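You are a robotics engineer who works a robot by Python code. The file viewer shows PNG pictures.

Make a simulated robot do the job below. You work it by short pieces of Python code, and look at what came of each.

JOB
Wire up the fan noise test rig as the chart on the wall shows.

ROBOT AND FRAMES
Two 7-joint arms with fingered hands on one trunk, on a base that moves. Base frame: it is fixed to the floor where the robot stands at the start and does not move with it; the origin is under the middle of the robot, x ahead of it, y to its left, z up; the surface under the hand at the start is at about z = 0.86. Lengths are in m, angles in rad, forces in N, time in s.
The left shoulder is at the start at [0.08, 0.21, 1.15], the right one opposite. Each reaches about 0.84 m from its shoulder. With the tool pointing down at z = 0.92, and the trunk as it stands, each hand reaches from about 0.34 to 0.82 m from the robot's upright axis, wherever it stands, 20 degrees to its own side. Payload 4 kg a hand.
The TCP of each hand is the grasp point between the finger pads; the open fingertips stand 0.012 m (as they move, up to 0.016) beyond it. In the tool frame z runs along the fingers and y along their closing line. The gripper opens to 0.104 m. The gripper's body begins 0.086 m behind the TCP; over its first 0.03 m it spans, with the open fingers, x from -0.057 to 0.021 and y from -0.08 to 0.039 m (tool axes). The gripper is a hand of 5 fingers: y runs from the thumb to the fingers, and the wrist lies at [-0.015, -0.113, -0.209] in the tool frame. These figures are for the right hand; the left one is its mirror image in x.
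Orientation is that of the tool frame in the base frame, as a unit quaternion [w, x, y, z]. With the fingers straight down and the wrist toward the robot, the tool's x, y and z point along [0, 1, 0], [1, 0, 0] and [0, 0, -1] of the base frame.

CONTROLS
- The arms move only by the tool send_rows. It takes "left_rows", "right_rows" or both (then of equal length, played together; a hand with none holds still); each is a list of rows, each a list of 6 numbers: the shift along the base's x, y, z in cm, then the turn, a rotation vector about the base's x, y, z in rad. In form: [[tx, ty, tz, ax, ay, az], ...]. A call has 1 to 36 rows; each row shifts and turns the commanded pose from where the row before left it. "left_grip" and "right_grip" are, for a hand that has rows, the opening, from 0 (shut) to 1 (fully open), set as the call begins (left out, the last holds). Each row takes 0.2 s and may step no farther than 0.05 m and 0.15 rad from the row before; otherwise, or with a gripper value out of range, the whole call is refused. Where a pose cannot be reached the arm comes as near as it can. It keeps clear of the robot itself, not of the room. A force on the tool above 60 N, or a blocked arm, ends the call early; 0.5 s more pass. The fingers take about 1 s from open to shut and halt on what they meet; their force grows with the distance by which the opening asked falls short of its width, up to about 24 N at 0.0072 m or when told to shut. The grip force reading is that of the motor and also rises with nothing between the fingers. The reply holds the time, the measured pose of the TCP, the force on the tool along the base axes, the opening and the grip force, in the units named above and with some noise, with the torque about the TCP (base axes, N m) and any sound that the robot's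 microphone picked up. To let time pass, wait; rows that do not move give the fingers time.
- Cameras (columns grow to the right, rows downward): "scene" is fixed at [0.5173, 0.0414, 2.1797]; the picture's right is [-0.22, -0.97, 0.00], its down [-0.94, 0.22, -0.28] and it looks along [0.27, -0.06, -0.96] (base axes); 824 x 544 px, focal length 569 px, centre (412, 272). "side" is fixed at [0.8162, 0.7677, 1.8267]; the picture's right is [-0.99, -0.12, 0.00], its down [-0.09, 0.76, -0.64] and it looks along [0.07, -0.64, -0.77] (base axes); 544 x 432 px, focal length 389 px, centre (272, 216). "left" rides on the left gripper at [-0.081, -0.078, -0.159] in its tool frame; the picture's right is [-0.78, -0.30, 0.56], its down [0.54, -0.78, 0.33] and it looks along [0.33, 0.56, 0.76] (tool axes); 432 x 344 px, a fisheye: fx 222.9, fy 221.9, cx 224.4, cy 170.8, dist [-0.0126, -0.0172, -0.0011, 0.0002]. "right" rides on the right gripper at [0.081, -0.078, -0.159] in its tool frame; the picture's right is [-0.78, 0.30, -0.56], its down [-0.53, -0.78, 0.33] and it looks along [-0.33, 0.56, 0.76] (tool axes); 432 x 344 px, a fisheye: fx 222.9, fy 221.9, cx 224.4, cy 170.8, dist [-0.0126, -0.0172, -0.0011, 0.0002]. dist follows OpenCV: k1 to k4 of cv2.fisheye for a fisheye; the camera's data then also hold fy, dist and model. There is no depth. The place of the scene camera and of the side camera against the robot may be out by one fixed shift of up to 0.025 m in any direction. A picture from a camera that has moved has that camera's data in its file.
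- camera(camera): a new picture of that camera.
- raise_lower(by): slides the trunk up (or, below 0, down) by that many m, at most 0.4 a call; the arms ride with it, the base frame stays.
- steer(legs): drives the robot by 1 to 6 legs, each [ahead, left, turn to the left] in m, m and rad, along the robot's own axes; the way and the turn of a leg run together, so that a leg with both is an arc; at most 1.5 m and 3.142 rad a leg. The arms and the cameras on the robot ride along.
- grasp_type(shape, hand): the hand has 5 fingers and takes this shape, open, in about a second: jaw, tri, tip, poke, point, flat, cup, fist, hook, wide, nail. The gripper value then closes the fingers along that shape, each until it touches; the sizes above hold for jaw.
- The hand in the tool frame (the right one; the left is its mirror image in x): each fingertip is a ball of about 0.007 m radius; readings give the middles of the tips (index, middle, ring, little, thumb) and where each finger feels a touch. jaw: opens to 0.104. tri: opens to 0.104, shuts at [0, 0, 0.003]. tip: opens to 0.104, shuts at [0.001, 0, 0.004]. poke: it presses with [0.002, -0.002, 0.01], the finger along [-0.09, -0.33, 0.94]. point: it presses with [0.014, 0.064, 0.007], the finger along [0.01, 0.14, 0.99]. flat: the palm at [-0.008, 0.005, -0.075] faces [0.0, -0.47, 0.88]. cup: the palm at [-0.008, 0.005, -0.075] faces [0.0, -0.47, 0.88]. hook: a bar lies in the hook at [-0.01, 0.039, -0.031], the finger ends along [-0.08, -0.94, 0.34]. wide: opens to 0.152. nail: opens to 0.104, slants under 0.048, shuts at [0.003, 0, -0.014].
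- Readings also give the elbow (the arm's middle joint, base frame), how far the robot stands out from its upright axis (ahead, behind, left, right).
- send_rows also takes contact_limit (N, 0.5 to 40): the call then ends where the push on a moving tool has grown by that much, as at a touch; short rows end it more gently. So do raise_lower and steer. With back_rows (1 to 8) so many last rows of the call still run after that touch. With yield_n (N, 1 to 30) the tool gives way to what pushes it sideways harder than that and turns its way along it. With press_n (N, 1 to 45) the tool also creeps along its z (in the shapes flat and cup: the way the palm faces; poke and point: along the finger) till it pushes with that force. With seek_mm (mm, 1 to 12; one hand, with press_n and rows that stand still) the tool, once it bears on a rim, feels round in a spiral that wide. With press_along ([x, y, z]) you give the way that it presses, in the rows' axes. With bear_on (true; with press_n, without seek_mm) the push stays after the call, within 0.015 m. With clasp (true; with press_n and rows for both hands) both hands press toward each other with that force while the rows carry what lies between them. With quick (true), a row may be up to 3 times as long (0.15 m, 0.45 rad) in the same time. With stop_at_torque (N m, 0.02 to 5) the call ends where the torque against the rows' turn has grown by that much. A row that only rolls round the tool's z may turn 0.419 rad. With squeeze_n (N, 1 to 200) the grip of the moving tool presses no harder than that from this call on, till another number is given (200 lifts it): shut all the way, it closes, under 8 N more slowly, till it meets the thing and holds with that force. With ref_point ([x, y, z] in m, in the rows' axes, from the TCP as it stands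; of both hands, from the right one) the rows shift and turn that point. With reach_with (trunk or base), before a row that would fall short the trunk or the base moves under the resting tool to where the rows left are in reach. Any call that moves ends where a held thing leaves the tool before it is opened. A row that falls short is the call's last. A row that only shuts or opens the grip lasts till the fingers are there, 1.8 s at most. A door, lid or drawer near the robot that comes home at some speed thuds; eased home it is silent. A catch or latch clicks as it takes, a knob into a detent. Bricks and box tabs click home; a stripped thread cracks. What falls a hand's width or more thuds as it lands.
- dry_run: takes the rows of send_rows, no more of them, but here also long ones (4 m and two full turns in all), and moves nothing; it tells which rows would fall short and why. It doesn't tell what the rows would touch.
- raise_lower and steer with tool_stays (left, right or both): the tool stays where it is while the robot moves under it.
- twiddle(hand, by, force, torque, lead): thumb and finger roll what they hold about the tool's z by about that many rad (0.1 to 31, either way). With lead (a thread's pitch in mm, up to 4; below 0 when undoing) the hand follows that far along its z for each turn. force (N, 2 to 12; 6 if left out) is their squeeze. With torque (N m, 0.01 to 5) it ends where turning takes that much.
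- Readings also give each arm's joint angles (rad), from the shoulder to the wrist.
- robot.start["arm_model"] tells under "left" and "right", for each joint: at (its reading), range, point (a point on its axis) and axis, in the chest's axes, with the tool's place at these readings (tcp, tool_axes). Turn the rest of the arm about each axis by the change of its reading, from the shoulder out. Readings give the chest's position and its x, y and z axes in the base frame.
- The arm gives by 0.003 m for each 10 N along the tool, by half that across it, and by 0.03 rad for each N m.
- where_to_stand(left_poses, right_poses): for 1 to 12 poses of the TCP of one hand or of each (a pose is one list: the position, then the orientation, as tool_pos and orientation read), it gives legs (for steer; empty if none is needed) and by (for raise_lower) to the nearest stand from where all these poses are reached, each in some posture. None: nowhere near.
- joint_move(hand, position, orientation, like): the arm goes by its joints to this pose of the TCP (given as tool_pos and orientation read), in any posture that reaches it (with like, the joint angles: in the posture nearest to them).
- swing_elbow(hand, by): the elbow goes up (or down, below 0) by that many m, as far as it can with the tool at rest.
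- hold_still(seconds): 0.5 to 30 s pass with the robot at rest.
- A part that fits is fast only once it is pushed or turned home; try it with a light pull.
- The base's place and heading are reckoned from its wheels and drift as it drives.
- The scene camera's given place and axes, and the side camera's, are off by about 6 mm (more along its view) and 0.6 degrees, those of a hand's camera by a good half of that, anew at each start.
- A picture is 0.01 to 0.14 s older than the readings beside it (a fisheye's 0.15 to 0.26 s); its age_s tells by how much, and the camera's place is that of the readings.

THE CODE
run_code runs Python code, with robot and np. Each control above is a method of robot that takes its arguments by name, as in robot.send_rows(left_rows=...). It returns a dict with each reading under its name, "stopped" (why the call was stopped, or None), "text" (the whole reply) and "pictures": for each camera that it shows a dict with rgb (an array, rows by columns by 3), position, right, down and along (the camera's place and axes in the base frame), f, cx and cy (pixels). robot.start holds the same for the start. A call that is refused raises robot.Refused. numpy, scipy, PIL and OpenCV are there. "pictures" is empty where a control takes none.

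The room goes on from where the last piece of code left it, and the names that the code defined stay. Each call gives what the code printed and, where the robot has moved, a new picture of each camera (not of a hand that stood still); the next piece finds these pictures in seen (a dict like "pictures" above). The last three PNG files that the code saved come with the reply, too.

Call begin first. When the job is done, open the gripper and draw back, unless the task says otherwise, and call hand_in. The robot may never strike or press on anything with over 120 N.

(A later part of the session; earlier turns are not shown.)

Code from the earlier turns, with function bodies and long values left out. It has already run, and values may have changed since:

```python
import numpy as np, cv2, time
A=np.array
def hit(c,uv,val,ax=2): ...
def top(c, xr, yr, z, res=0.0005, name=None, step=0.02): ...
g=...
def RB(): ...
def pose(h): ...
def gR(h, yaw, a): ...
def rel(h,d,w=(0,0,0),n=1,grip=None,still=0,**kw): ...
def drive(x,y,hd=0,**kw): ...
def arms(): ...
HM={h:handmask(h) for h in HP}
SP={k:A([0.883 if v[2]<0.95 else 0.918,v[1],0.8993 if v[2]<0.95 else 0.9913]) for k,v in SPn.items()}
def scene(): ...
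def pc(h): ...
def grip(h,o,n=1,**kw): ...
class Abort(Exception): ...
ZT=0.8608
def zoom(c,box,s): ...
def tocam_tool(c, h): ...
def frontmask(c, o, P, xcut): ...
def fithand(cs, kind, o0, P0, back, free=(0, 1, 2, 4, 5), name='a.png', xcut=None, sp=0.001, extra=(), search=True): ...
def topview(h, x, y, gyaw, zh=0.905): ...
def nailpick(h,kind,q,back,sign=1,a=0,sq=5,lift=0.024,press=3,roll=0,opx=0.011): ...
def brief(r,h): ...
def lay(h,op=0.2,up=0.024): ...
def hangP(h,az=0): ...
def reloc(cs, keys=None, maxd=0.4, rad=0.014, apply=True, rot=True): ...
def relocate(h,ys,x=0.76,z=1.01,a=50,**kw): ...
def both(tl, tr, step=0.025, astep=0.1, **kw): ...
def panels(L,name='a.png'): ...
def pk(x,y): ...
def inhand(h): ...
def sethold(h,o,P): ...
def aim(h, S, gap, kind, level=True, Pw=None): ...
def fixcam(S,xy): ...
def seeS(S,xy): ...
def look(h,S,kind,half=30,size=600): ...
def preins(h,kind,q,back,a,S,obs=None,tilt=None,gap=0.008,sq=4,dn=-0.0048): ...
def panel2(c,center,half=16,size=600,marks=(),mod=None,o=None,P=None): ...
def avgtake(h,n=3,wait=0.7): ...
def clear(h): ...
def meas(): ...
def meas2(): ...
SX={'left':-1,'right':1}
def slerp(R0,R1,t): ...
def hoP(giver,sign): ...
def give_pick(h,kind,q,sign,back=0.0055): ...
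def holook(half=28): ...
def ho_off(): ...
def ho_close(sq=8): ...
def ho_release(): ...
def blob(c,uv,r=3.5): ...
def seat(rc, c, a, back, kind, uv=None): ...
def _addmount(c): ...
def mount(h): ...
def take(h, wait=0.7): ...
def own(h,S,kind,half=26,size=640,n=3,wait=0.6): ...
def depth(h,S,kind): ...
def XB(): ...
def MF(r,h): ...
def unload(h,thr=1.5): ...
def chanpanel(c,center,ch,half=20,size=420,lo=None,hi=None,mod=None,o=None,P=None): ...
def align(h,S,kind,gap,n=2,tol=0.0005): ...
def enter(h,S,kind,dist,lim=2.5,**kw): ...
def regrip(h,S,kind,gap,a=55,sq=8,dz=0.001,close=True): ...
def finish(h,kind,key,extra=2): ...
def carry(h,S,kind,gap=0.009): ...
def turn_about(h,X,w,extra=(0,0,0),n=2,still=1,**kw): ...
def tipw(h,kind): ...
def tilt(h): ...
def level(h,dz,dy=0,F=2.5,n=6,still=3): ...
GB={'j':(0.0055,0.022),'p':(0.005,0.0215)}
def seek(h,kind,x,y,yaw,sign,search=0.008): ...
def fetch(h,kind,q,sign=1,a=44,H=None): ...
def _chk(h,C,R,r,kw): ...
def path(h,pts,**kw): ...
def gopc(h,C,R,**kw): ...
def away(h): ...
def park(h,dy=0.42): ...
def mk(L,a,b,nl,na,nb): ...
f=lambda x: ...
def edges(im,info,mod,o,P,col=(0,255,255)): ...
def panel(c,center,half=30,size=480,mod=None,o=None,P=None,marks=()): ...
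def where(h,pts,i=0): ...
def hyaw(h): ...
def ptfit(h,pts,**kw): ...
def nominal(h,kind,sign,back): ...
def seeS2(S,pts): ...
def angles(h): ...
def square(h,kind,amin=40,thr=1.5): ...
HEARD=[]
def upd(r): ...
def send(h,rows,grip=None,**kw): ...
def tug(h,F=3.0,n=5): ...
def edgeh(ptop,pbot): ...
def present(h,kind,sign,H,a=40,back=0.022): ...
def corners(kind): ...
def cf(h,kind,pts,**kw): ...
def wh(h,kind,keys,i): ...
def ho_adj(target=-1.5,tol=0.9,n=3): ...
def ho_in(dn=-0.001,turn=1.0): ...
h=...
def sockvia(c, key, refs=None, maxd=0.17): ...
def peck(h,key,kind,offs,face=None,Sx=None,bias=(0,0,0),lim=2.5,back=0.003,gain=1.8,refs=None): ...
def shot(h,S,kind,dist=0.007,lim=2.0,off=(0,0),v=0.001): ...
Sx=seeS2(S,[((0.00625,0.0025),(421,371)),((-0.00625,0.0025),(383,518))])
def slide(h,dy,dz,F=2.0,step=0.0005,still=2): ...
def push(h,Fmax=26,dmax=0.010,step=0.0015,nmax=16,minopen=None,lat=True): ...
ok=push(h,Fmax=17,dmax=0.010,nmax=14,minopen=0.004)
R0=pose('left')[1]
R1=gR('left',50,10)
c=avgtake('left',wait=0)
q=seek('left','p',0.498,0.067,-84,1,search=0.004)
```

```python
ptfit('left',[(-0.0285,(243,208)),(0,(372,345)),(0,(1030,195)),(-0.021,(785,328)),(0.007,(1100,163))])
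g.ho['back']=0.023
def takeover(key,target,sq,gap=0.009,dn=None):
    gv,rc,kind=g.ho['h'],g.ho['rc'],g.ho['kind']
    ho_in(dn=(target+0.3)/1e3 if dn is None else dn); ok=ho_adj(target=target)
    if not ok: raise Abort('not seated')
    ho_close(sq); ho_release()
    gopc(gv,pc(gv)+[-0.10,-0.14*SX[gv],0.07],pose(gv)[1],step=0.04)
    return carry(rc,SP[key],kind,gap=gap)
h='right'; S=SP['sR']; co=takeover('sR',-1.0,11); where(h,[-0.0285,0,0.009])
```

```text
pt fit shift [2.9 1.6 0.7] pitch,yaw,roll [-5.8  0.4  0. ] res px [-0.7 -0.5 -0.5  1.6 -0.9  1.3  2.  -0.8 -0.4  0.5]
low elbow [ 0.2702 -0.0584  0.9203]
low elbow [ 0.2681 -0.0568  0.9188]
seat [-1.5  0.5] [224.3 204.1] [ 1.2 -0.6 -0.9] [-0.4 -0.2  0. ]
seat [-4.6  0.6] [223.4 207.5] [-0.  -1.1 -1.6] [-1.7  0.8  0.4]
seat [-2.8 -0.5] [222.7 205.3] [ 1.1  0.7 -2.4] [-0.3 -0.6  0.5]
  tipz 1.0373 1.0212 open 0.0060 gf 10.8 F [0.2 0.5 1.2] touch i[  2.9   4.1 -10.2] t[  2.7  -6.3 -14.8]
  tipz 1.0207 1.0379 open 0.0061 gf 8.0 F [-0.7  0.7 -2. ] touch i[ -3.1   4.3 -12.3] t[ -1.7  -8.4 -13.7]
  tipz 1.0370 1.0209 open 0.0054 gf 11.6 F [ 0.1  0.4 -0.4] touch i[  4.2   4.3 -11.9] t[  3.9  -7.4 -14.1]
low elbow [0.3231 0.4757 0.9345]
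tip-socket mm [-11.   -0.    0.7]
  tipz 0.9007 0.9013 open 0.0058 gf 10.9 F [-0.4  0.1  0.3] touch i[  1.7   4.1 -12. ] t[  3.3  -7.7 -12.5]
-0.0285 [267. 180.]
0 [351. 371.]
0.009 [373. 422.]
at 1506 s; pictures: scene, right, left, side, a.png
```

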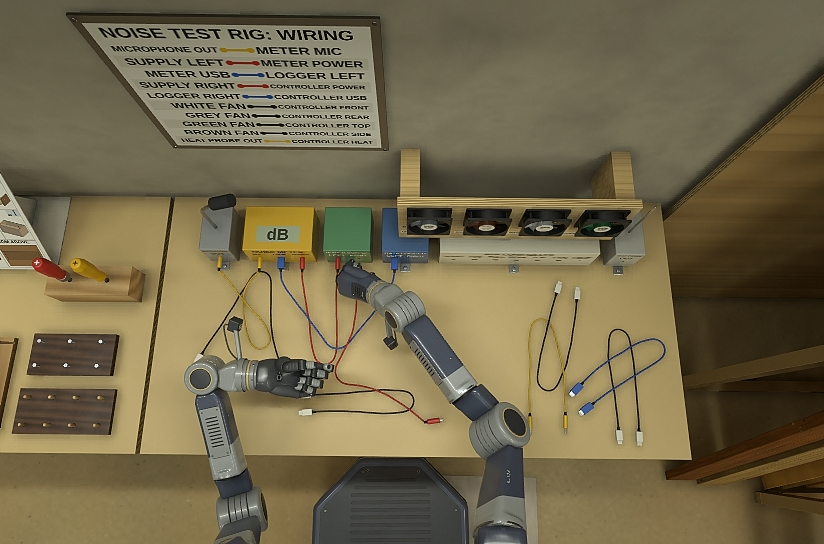

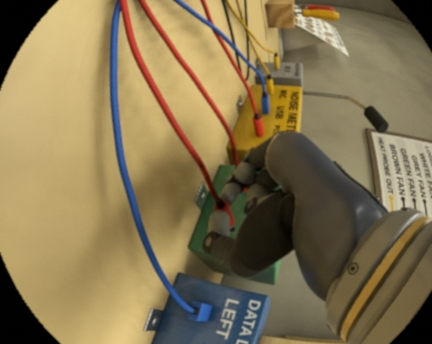

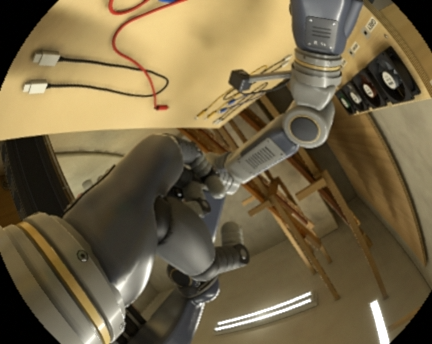

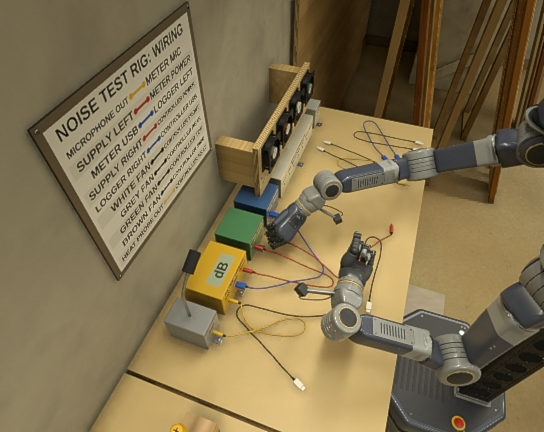

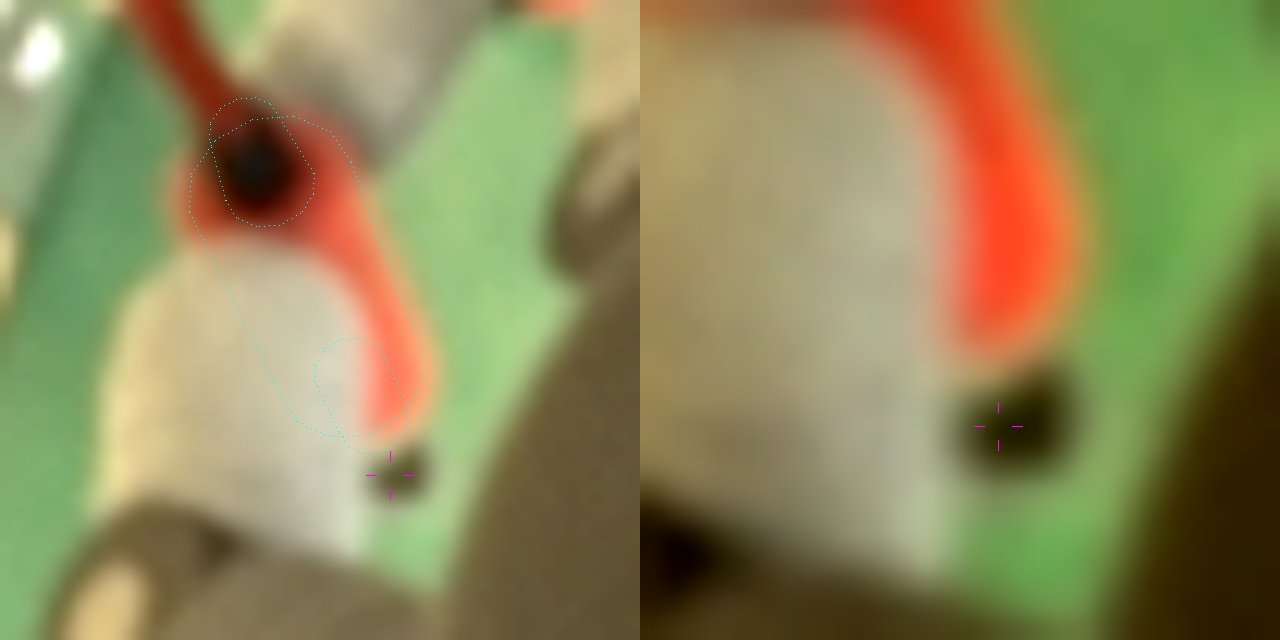

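```python
Sx=seeS(S,(397,468))
ptfit(h,[(-0.0285,(257,170)),(0,(366,378))],sp=(0.001,0.0015,0.0015)); print(angles(h))
r=shot(h,Sx,'p',lim=2.5)
def home(h,key,kind,Sx,sq=18,Fmax=17,minopen=0.002):
    grip(h,0,1,squeeze_n=sq)
    ok=push(h,Fmax=Fmax,dmax=0.011,nmax=15,minopen=minopen)
    t=g.st.get(h+'_touch') or [None]*5
    if t[3] is not None or t[2] is not None:
        unload(h); turn_about(h,pc(h),[0,-np.radians(9),0],n=3); ok=push(h,Fmax=12 if ok else Fmax,dmax=0.007,nmax=10,minopen=minopen) or ok
    print('home',ok,((pc(h)-Sx)*1e3).round(1))
    if ok: finish(h,kind,key,extra=1)
    return ok
ok=False
if depth(h,Sx,'p')[0]>2.4: ok=home(h,'sR','p',Sx)
if not ok: co=own(h,Sx,'p')
```

```text
socket seen off by [0.  0.8 0.3]
pt fit shift [-0.2  0.3 -0.4] pitch,yaw,roll [-4.1 -1.7  0. ] res px [ 0.1  0.1 -0.  -0. ]
[ 4.4 -2.2  0. ]
offset [-11.3  -1.5   2.3]
depth [ 2.5  0.7 -0.2] F [-0.2 -0.5  0.1] touch pinch [-30.3   3.7   0.1]
push mm:N 0.3:3 0.8:5 0.6:7 0.8:8 1.2:11 2.7:13 3.6:14 5.0:16 5.4:17 | lat [ 0.6 -3.1] [-0.4 -0.2] open 0.0062 
home False [-25.4   4.3  -3. ]
tip-socket mm [ 7.5  1.5 -3.7]
at 1521 s; pictures: scene, right, side, a.png
```

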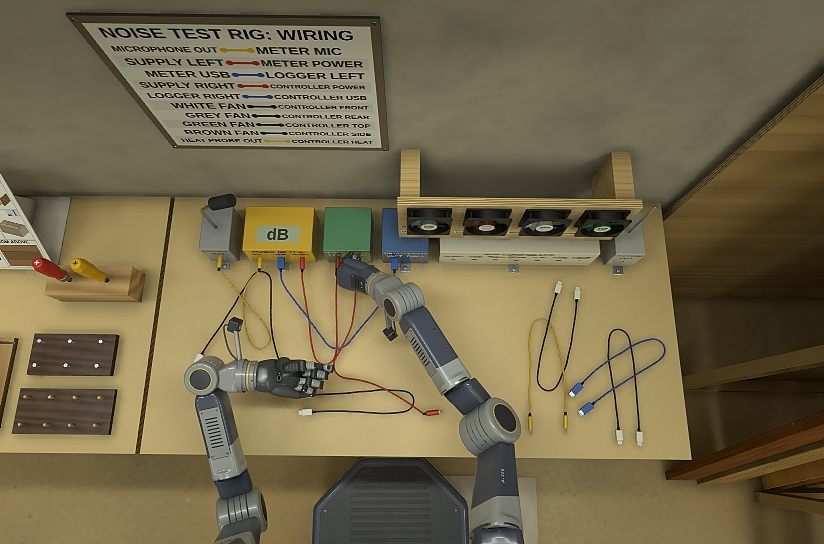

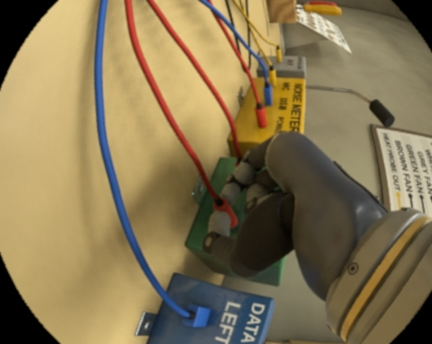

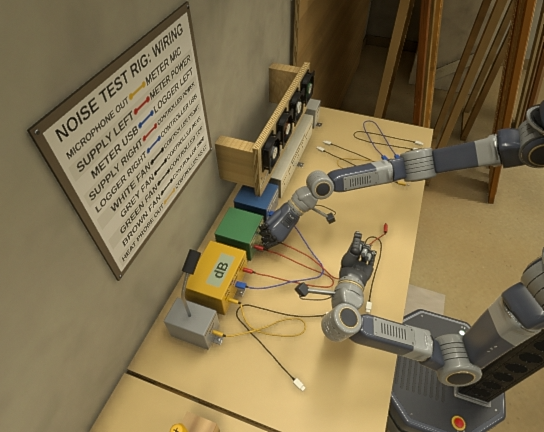

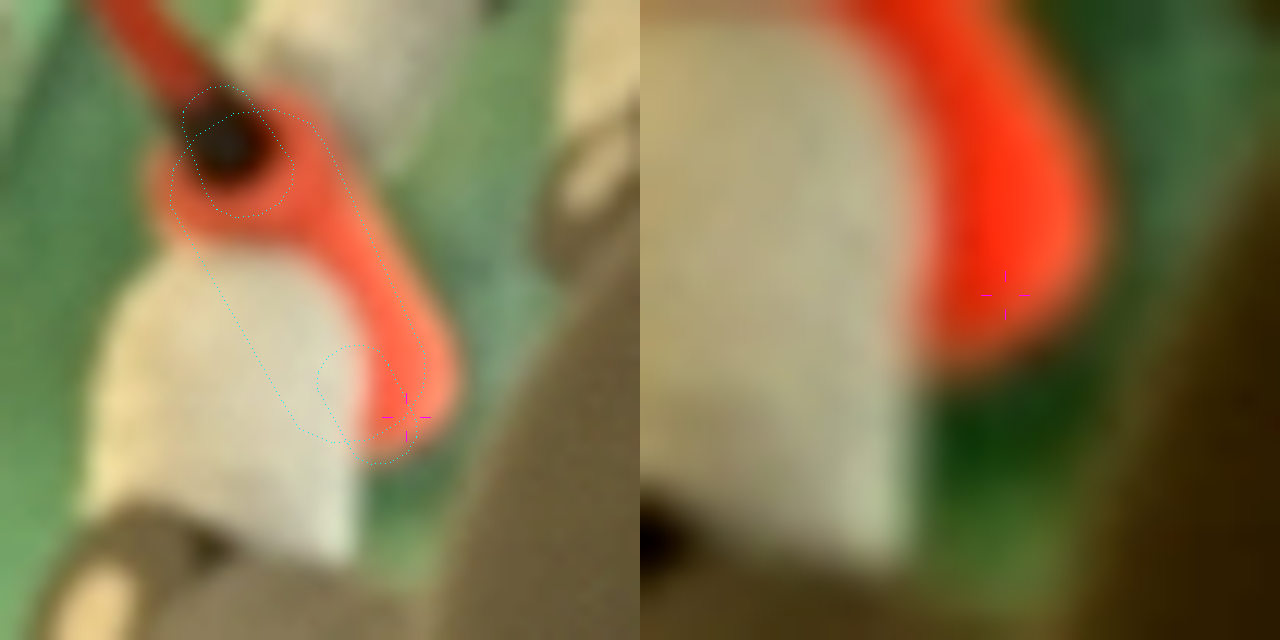

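```python
unload(h,thr=4); print(((pc(h)-Sx)*1e3).round(1))
d=Sx+[0,0.002,0.0025]-pc(h); slide(h,d[1],d[2],F=3,step=0.001); print(((pc(h)-Sx)*1e3).round(1))
ok=home(h,'sR','p',Sx)
if not ok: co=own(h,Sx,'p')
```

```text
[-26.5   2.3  -2.3]
slide moved [-2.  -1.3  4.8] F [-3.3 -0.2 -0.4] None
[-28.5   1.    2.5]
   >> heard: snap
push mm:N 0.1:6 1.5:9 0.9:11 5.6:8 | lat [ 1.1 -1.7] [-1.1  0.4] open 0.0052 
home True [-23.    2.2   0.8]
push mm:N 0.9:8 | lat [1. 1.] [-0.9  0.1] open 0.0052
at 1538 s; pictures: scene, right, side
```

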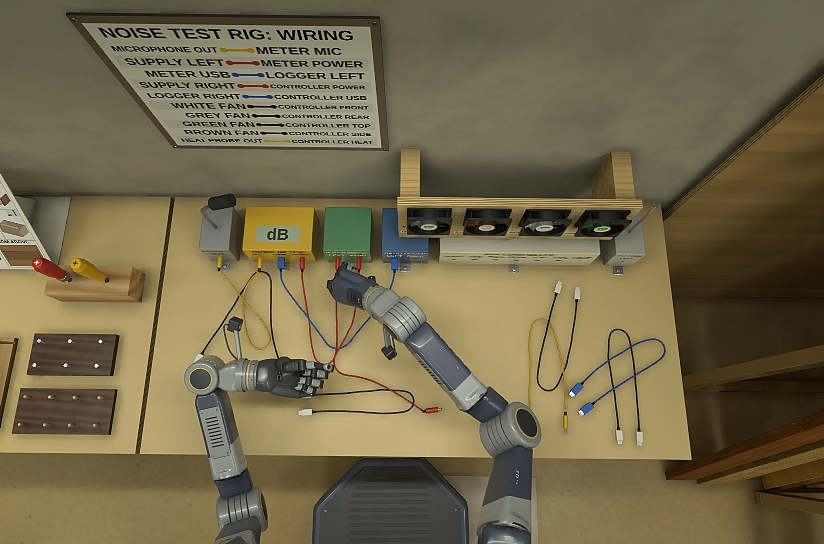

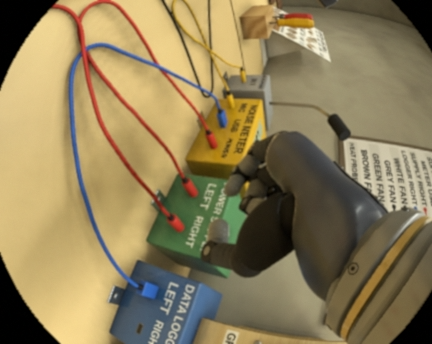

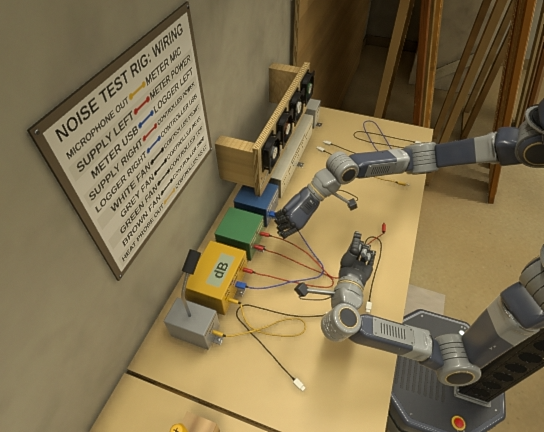

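```python
def unroll(h,yaw,C):
    R0=pose(h)[1]; R1=gR(h,yaw,0); C0=pc(h); path(h,[(C0*0.6+A(C)*0.4+[0,0,0.02],slerp(R0,R1,0.5)),(C,R1)],step=0.035,astep=0.14)
def scenept(uv,z=None): return hit(scene(),uv,ZT+0.005 if z is None else z)
park('right',0.45); unroll('left',85,(0.58,0.22,1.04))
print(scenept((437,410)),scenept((426,412)))
X=scenept((437,410))
q=seek('left','p',X[0],X[1],-80,1,search=0.008)
fetch('left','p',q,a=42,H=(0.69,0.16,1.03)); where('left',[-0.0285,0]); where('left',[-0.02,0,0.009],1)
```

```text
[0.5351 0.0809 0.8658] [0.5302 0.1056 0.8658]
plug front [0.5352 0.08  ] yaw -82.2 cost 338
  tipz 0.8669 0.8676 open 0.0219 gf 0.0 F [ 1.4 -0.4  3.1] touch i[-6.3 14.1 -6.9] t[ -2.2 -18.3  -7.9]
  tipz 0.8659 0.8673 open 0.0083 gf 4.8 F [0.6 0.5 3.4] touch i[ -5.    9.8 -11.2] t[ -2.8  -7.1 -14.7]
  tipz 0.8890 0.8905 open 0.0077 gf 4.9 F [-0.   0.2  0.7] touch i[ -2.5   5.7 -14.2] t[ -3.   -7.2 -13.9]
low elbow [0.3869 0.4518 0.9599]
  tipz 1.0214 1.0388 open 0.0073 gf 8.3 F [ 0.3 -0.4  0.1] touch i[ -3.2   5.1 -14.5] t[ -2.9  -7.1 -14. ]
low elbow [ 0.3032 -0.1096  0.9397]
low elbow [ 0.2829 -0.0703  0.9219]
-0.0285 [229. 195.]
0 [332. 359.]
-0.02 [788. 317.]
0 [977. 204.]
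0.009 [1067.  150.]
at 1572 s; pictures: scene, right, left, side, b.png, a.png
```

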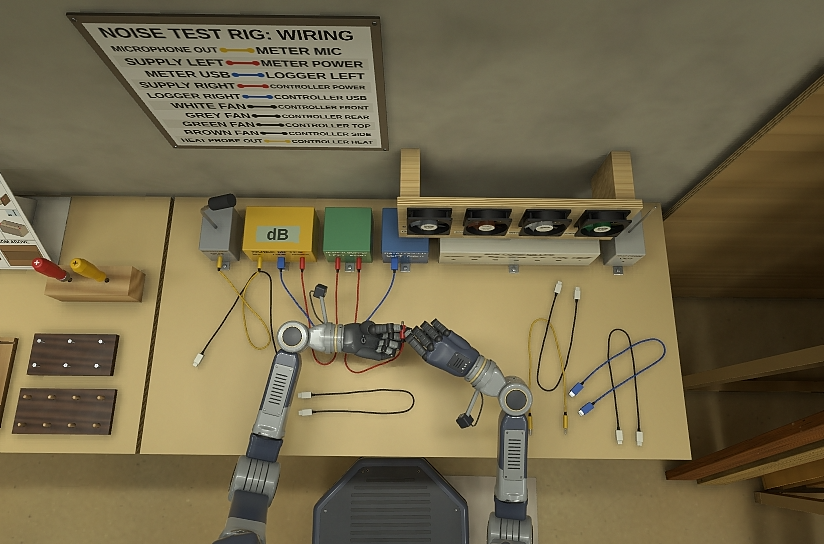

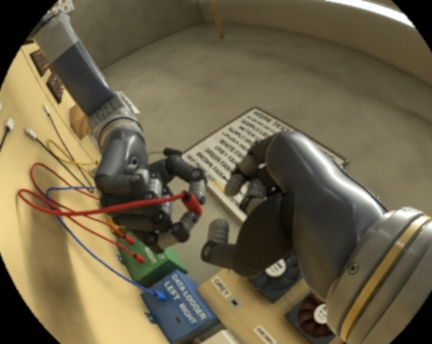

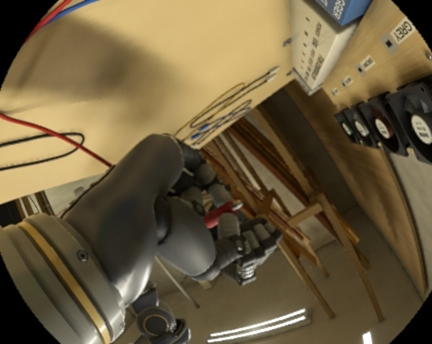

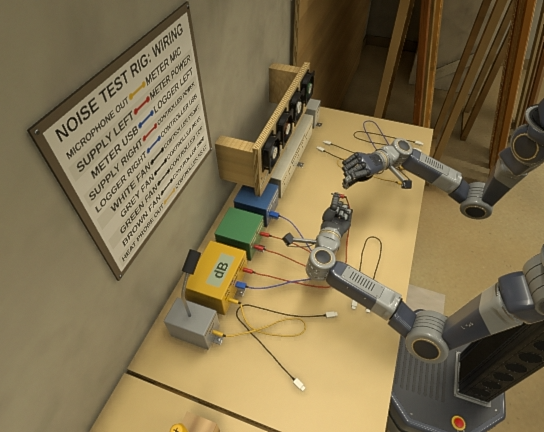

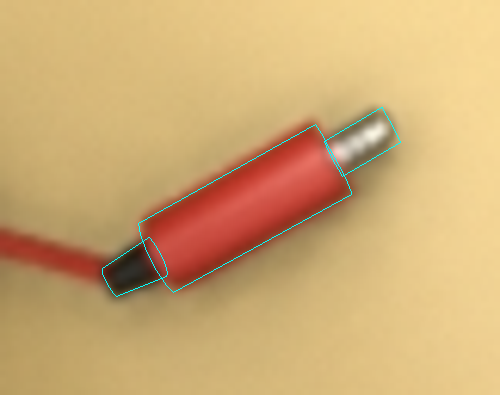

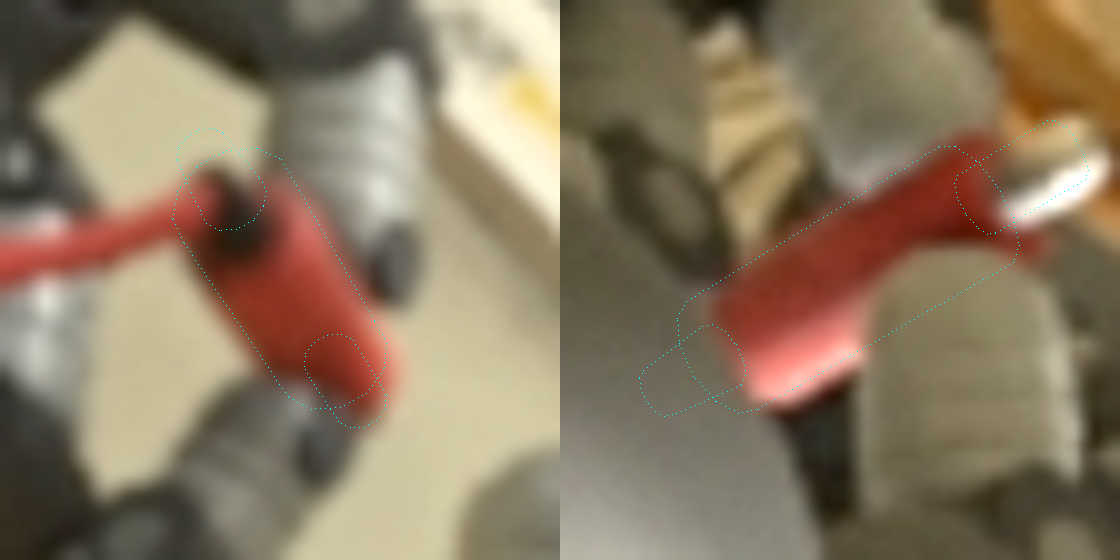

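```python
ptfit('left',[(-0.0285,(240,228)),(0,(350,368)),(0,(1003,192)),(-0.021,(788,325)),(0.009,(1098,142))])
g.ho['back']=0.023
h='right'; S=SP['cPOW']; co=takeover('cPOW',-1.0,11); where(h,[-0.0285,0,0.009])
```

```text
pt fit shift [ 1.5 -0.3  1.3] pitch,yaw,roll [-1.3  1.6  0. ] res px [-0.1 -1.2 -0.   0.3 -0.2  0.5  0.9 -1.7 -0.4  0.3]
low elbow [ 0.2767 -0.0594  0.9233]
low elbow [ 0.2757 -0.058   0.9219]
seat [-3.7 -0.6] [222.3 206.2] [-0.7 -2.4 -1.7] [-1.  -0.8  0.4]
  tipz 1.0395 1.0232 open 0.0062 gf 11.2 F [ 0.2 -0.4  0.2] touch i[  2.8   3.8 -11.2] t[  1.9  -8.2 -12.5]
  tipz 1.0212 1.0371 open 0.0073 gf 8.6 F [-0.5  0.6 -0.7] touch i[ -2.5   3.9 -13.5] t[ -2.5  -6.3 -13.8]
  tipz 1.0409 1.0232 open 0.0061 gf 11.0 F [ 0.6 -0.2 -0.5] touch i[  3.3   4.3 -10.7] t[  2.6  -7.9 -11.9]
low elbow [0.3182 0.4857 0.9396]
tip-socket mm [-11.    3.2  -1.4]
  tipz 0.8973 0.8995 open 0.0061 gf 10.9 F [-0.7 -0.8  0. ] touch i[  4.    4.3 -11.4] t[  2.3  -8.  -11.8]
-0.0285 [261. 179.]
0 [341. 374.]
0.009 [363. 426.]
at 1586 s; pictures: scene, right, left, side, a.png
```

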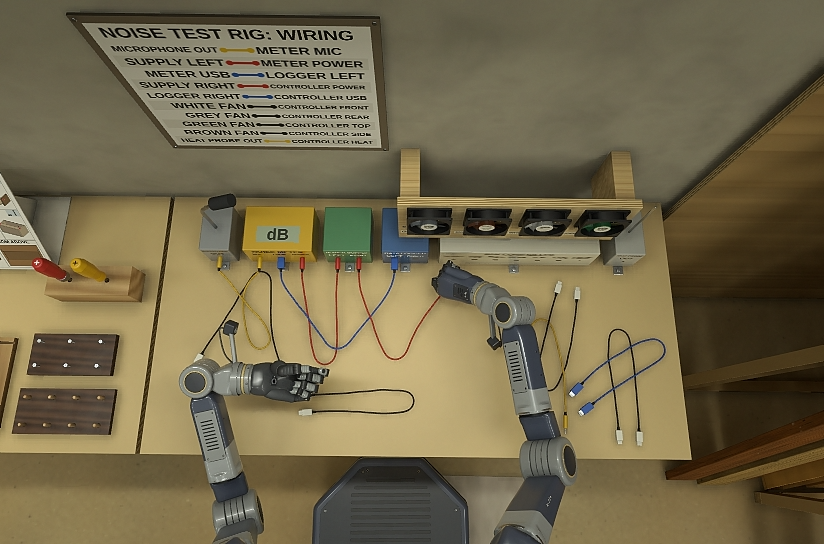

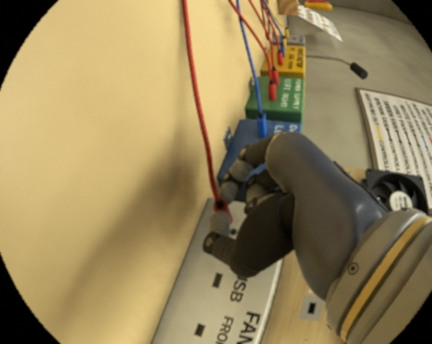

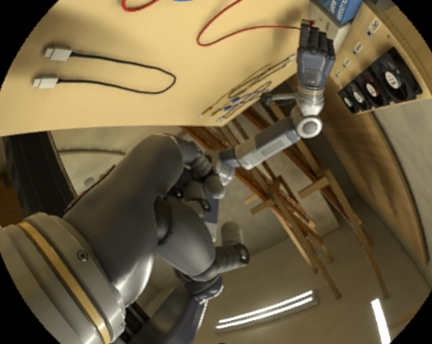

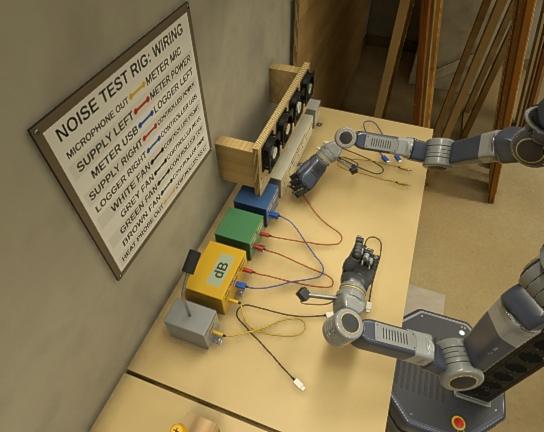

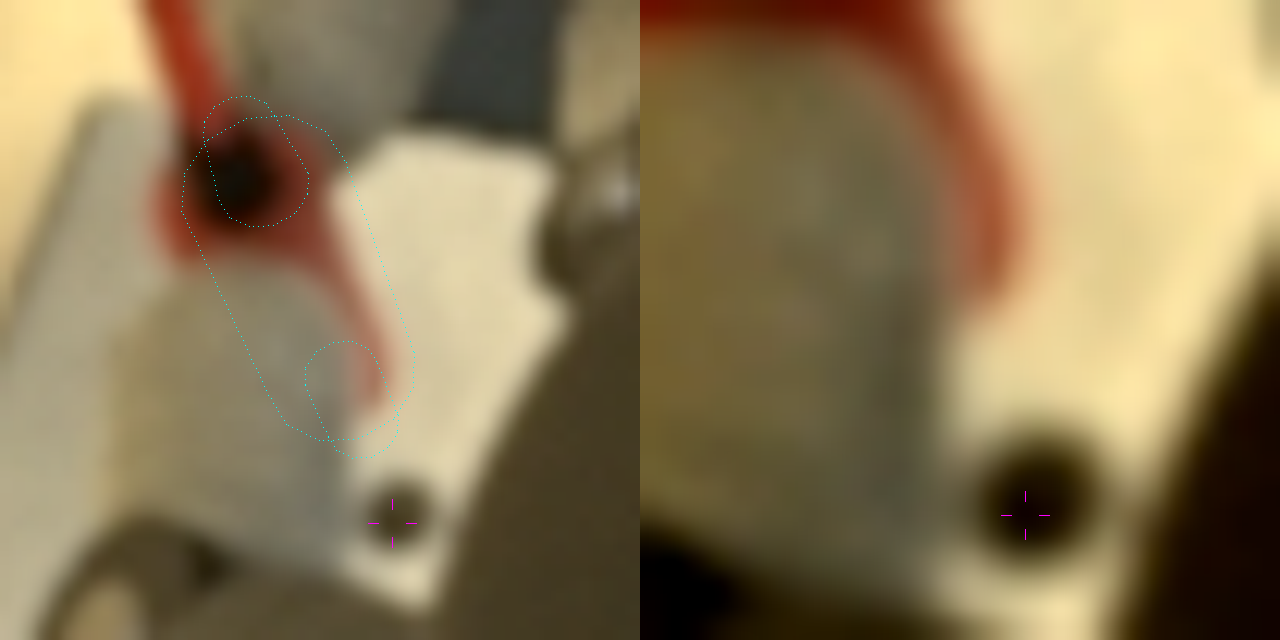

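```python
def levelto(h,Sx,F=3,thr=0.0012,dz=0.0007):
    o,P=inhand(h); v=P.T@(pc(h)-o); d=Sx+[0,v[1],v[2]+dz]-pc(h)
    if np.hypot(d[1],d[2])>thr: slide(h,np.clip(d[1],-0.003,0.003),np.clip(d[2],-0.007,0.007),F=F,step=0.001)
Sx=seeS(S,(397,515))
ptfit(h,[(-0.0285,(238,182)),(0,(321,374))],sp=(0.001,0.0015,0.0015)); print(angles(h))
r=shot(h,Sx,'p',lim=2.5)
ok=False
if depth(h,Sx,'p')[0]>2.2: levelto(h,Sx); ok=home(h,'cPOW','p',Sx,Fmax=15)
if not ok: co=own(h,Sx,'p')
```

```text
socket seen off by [0.  0.8 0.1]
pt fit shift [-0.1 -0.5 -1.3] pitch,yaw,roll [0.3 0.3 0. ] res px [ 0.1 -0.   0.   0. ]
[-0.1  0.5 -0.2]
offset [-11.1   2.1  -3. ]
depth [ 1.5 -1.3 -1.1] F [ 0.8  0.1 -0. ] touch pinch [-29.7   1.    1.9]
tip-socket mm [ 1.8  0.3 -0. ]
at 1590 s; pictures: scene, right, side, a.png
```

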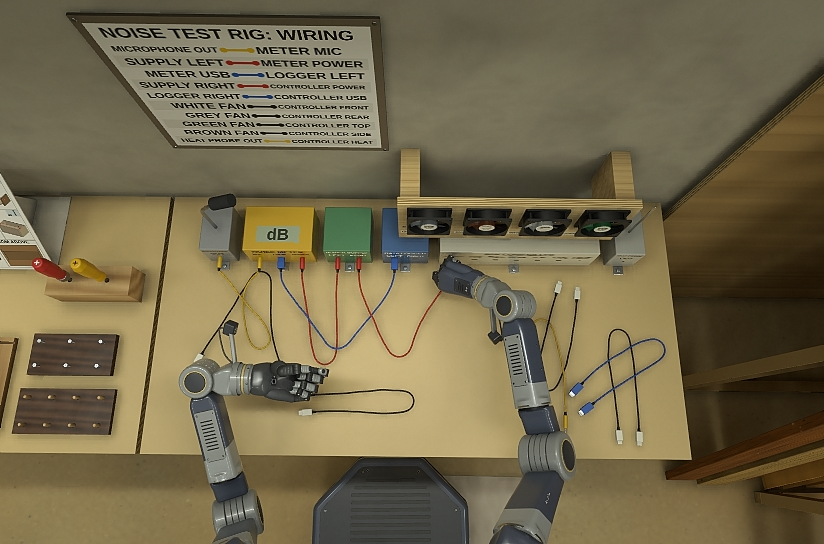

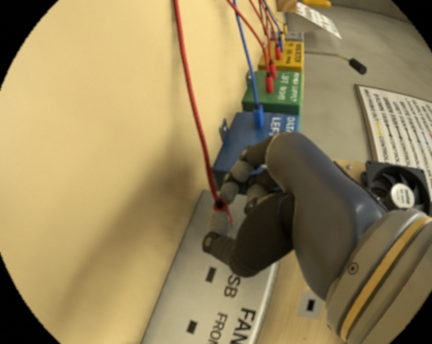

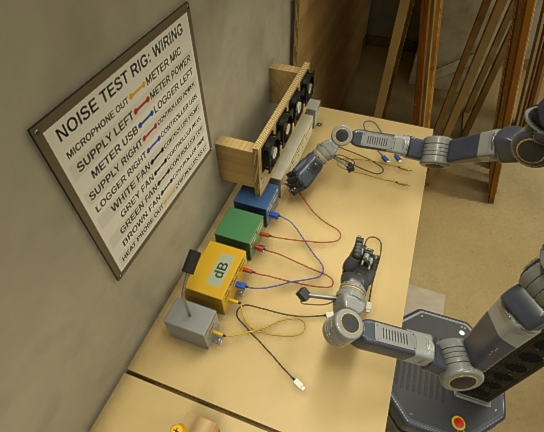

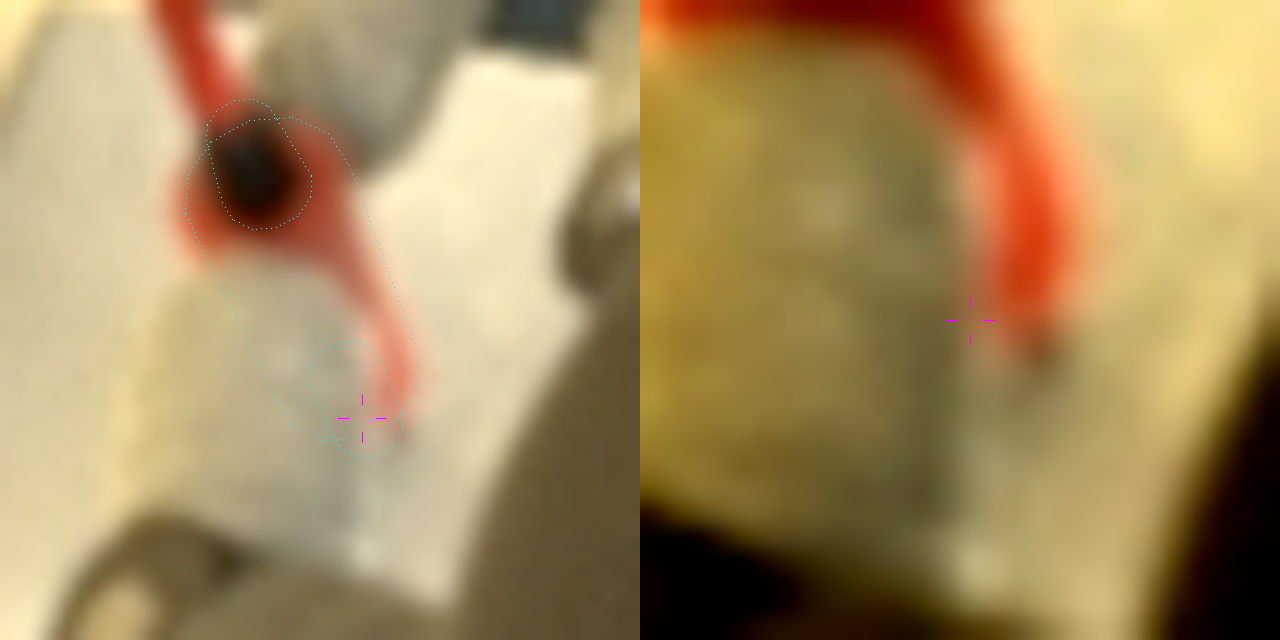

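```python
slide(h,0,0.0005,F=3,still=6); print(depth(h,Sx,'p'),depth(h,sockvia(take(h,0),'cPOW'),'p'))
ok=False
if depth(h,Sx,'p')[0]>2.8: levelto(h,Sx); ok=home(h,'cPOW','p',Sx,Fmax=15)
if not ok: co=own(h,Sx,'p')
```

```text
slide moved [-0.1 -0.1  0.9] F [-3.5  0.3  0.7] None
[1.7 0.2 0.9] [1.7 0.3 1. ]
tip-socket mm [1.7 0.2 0.9]
at 1592 s; pictures: scene, side, a.png
```

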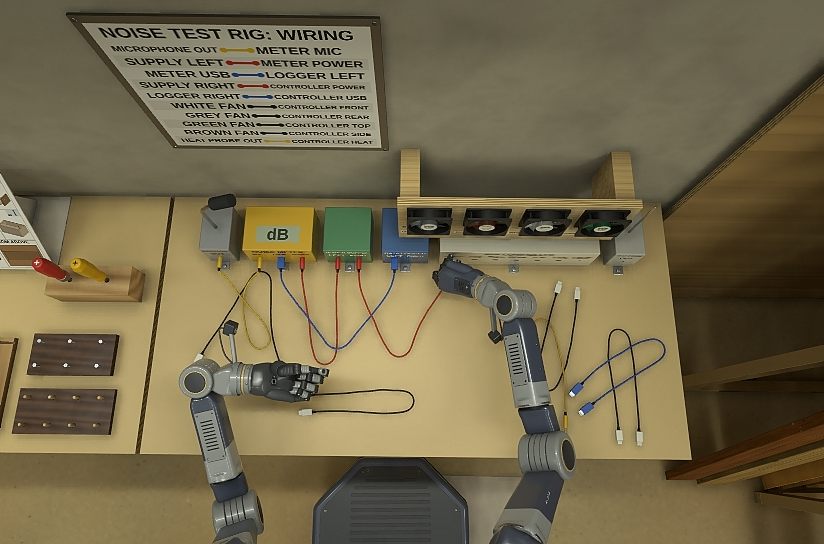

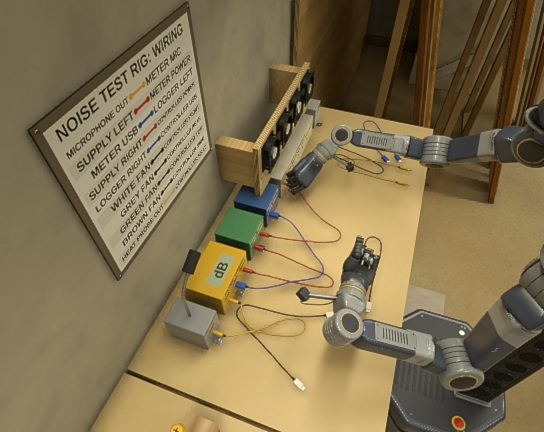

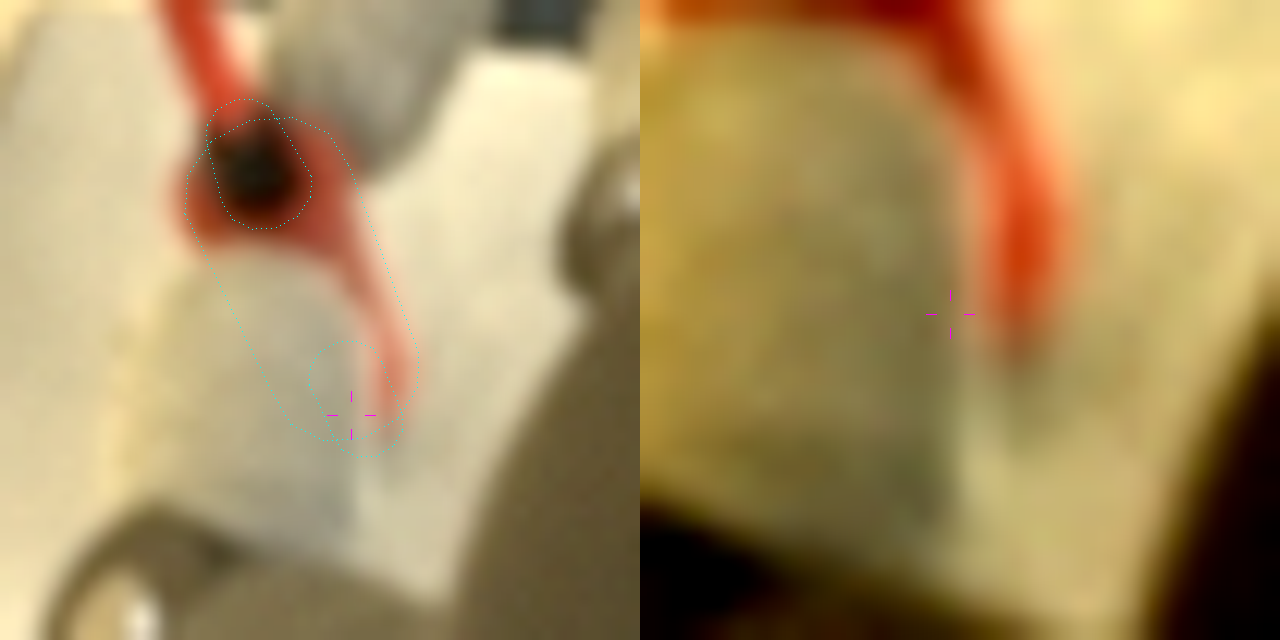

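```python
ok=home(h,'cPOW','p',Sx,Fmax=15)
if not ok: co=own(h,Sx,'p')
```

```text
>> heard: snap
push mm:N -0.1:4 1.9:6 2.4:7 3.6:8 4.2:10 7.4:8 | lat [-0.9  0.8] [-0.4 -0.1] open 0.0055 
home True [-22.1   1.8   4.6]
push mm:N 0.3:10 | lat [-0.9 -1.6] [-0.4  0.1] open 0.0055
at 1606 s; pictures: scene, right, side
```

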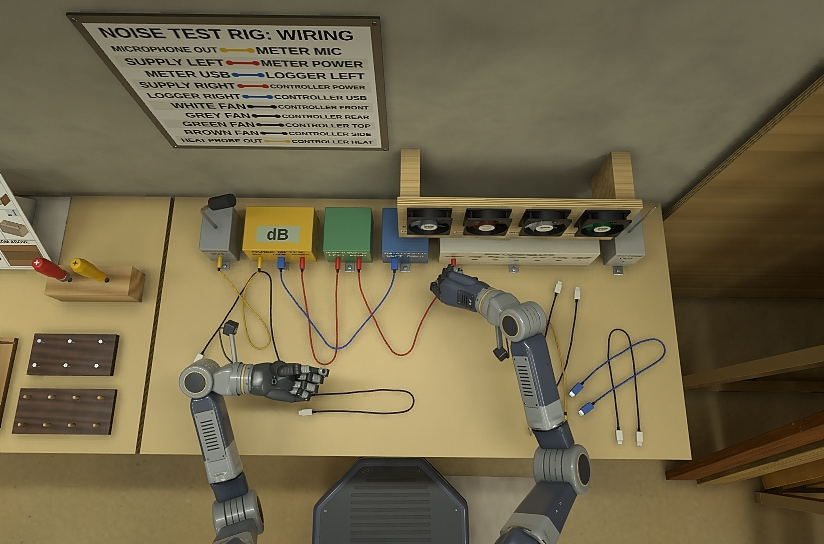

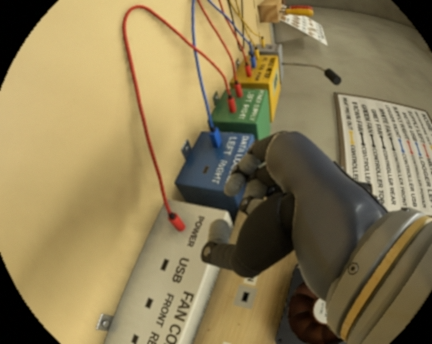

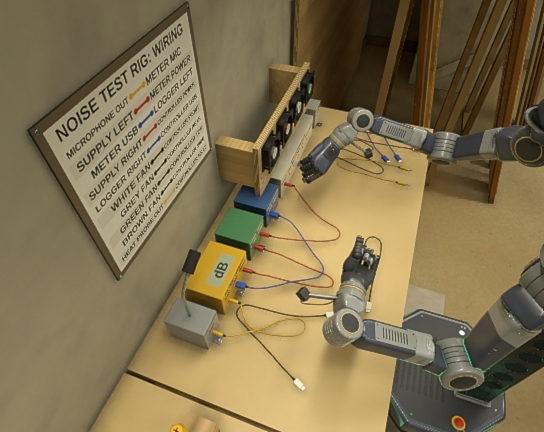

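```python
park('right',0.33); unroll('left',50,(0.58,0.45,1.1))
drive(0.165,0.05,0)
x,cs=relocate('right',(-0.05,-0.2))
path('right',[((0.68,-0.25,1.03),gR('right',-20,15))])
c=topview('right',0.62,-0.30,-30,zh=0.99); c=avgtake('right',wait=0); c['occ']=HM['right']
top(c,(0.45,0.76),(-0.47,-0.10),ZT+0.003,0.0004,'a.png',0.02); arms()
```

```text
base [ 0.1607  0.0495 -0.0157] None
reloc n=12 shift mm [-0.9 -1.   0.6] turn deg 0.16 rms px 0.12 ['GREEN', 'WHITE', 'cFRONT', 'cHEAT', 'cREAR', 'cSIDE', 'cTOP', 'cUSB']
left tcp [0.589 0.301 1.086] elbow [0.34  0.531 1.116] q [1.175, 1.262, -0.991, 1.93, 1.497, -1.574, -0.082]
right tcp [ 0.689 -0.304  0.977] elbow [ 0.377 -0.383  1.067] q [0.99, 1.101, -0.867, 1.11, 1.419, -1.639, -1.115]
chest [0.1564 0.0658 1.2176] base [ 0.1622  0.0525 -0.065 ]
at 1623 s; pictures: scene, right, left, side, a.png
```

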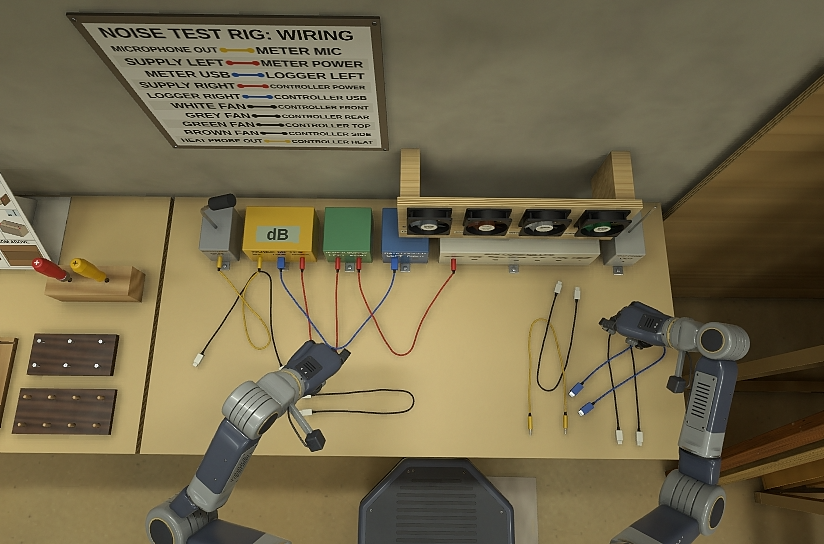

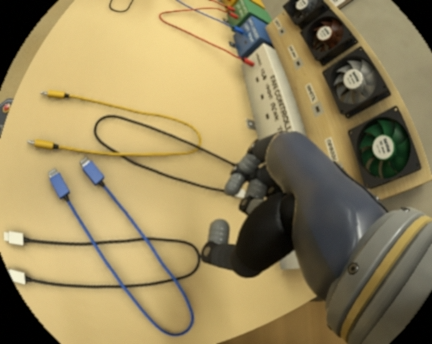

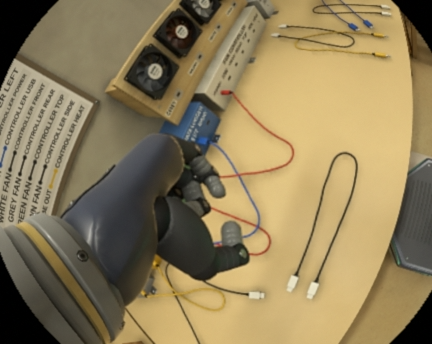

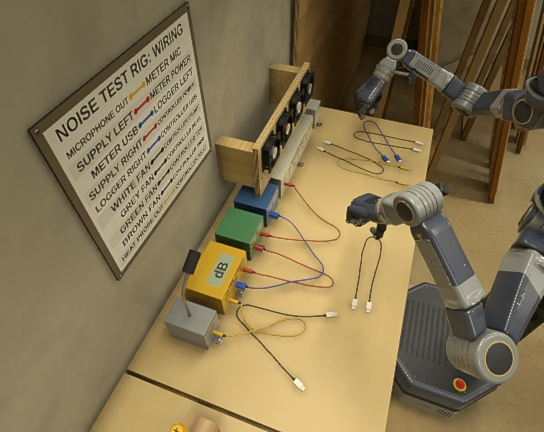

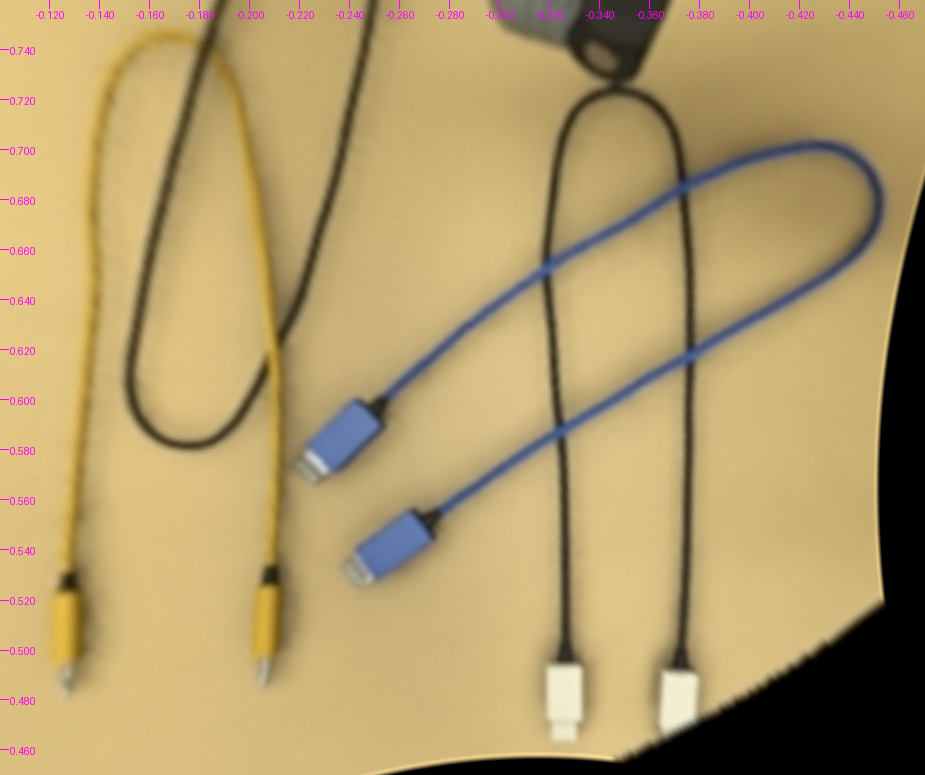

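```python
GB['u']=(0.0045,0.0225)
q=seek('right','u',0.535,-0.247,126,1,search=0.004)
fetch('right','u',q,a=42,H=(0.69,0.06,1.03))
wh('right','u',['r-t','r+t','f-t','f+t','r+b','blob'],0); wh('right','u',['f-t','r-t','f+b','n-m'],1)
```

```text
low elbow [ 0.2566 -0.3278  0.9708]
plug front [ 0.5352 -0.2488] yaw 125.8 cost 338
low elbow [ 0.2171 -0.2449  0.9301]
low elbow [ 0.2244 -0.2237  0.9241]
  tipz 0.8665 0.8670 open 0.0265 gf 0.1 F [0.4 0.7 3.1] touch i[ 6.1 15.1 -6.9]
  tipz 0.8672 0.8681 open 0.0124 gf 5.3 F [0.8 0.  2.7] touch i[ 4.8 11.4 -9.8] t[  1.6  -8.9 -13.5]
  tipz 0.8886 0.8900 open 0.0116 gf 5.4 F [0.8 0.7 0.4] touch i[  2.9   6.5 -12.8] t[  2.6  -8.8 -14.3]
low elbow [ 0.3821 -0.1995  0.9539]
  tipz 1.0239 1.0447 open 0.0109 gf 7.7 F [ 0.7 -0.3 -0.5] touch i[  2.2   6.8 -10.6] t[  2.2  -9.3 -13.2]
low elbow [0.3051 0.3861 0.9454]
low elbow [0.2925 0.3476 0.9318]
0 {'r-t': (257, 150), 'r+t': (324, 299), 'f-t': (170, 303), 'f+t': (226, 440), 'r+b': (406, 280), 'blob': (337, 205)}
1 {'f-t': (653, 294), 'r-t': (904, 436), 'f+b': (764, 117), 'n-m': (595, 215)}
at 1652 s; pictures: scene, right, left, side, b.png, a.png
```

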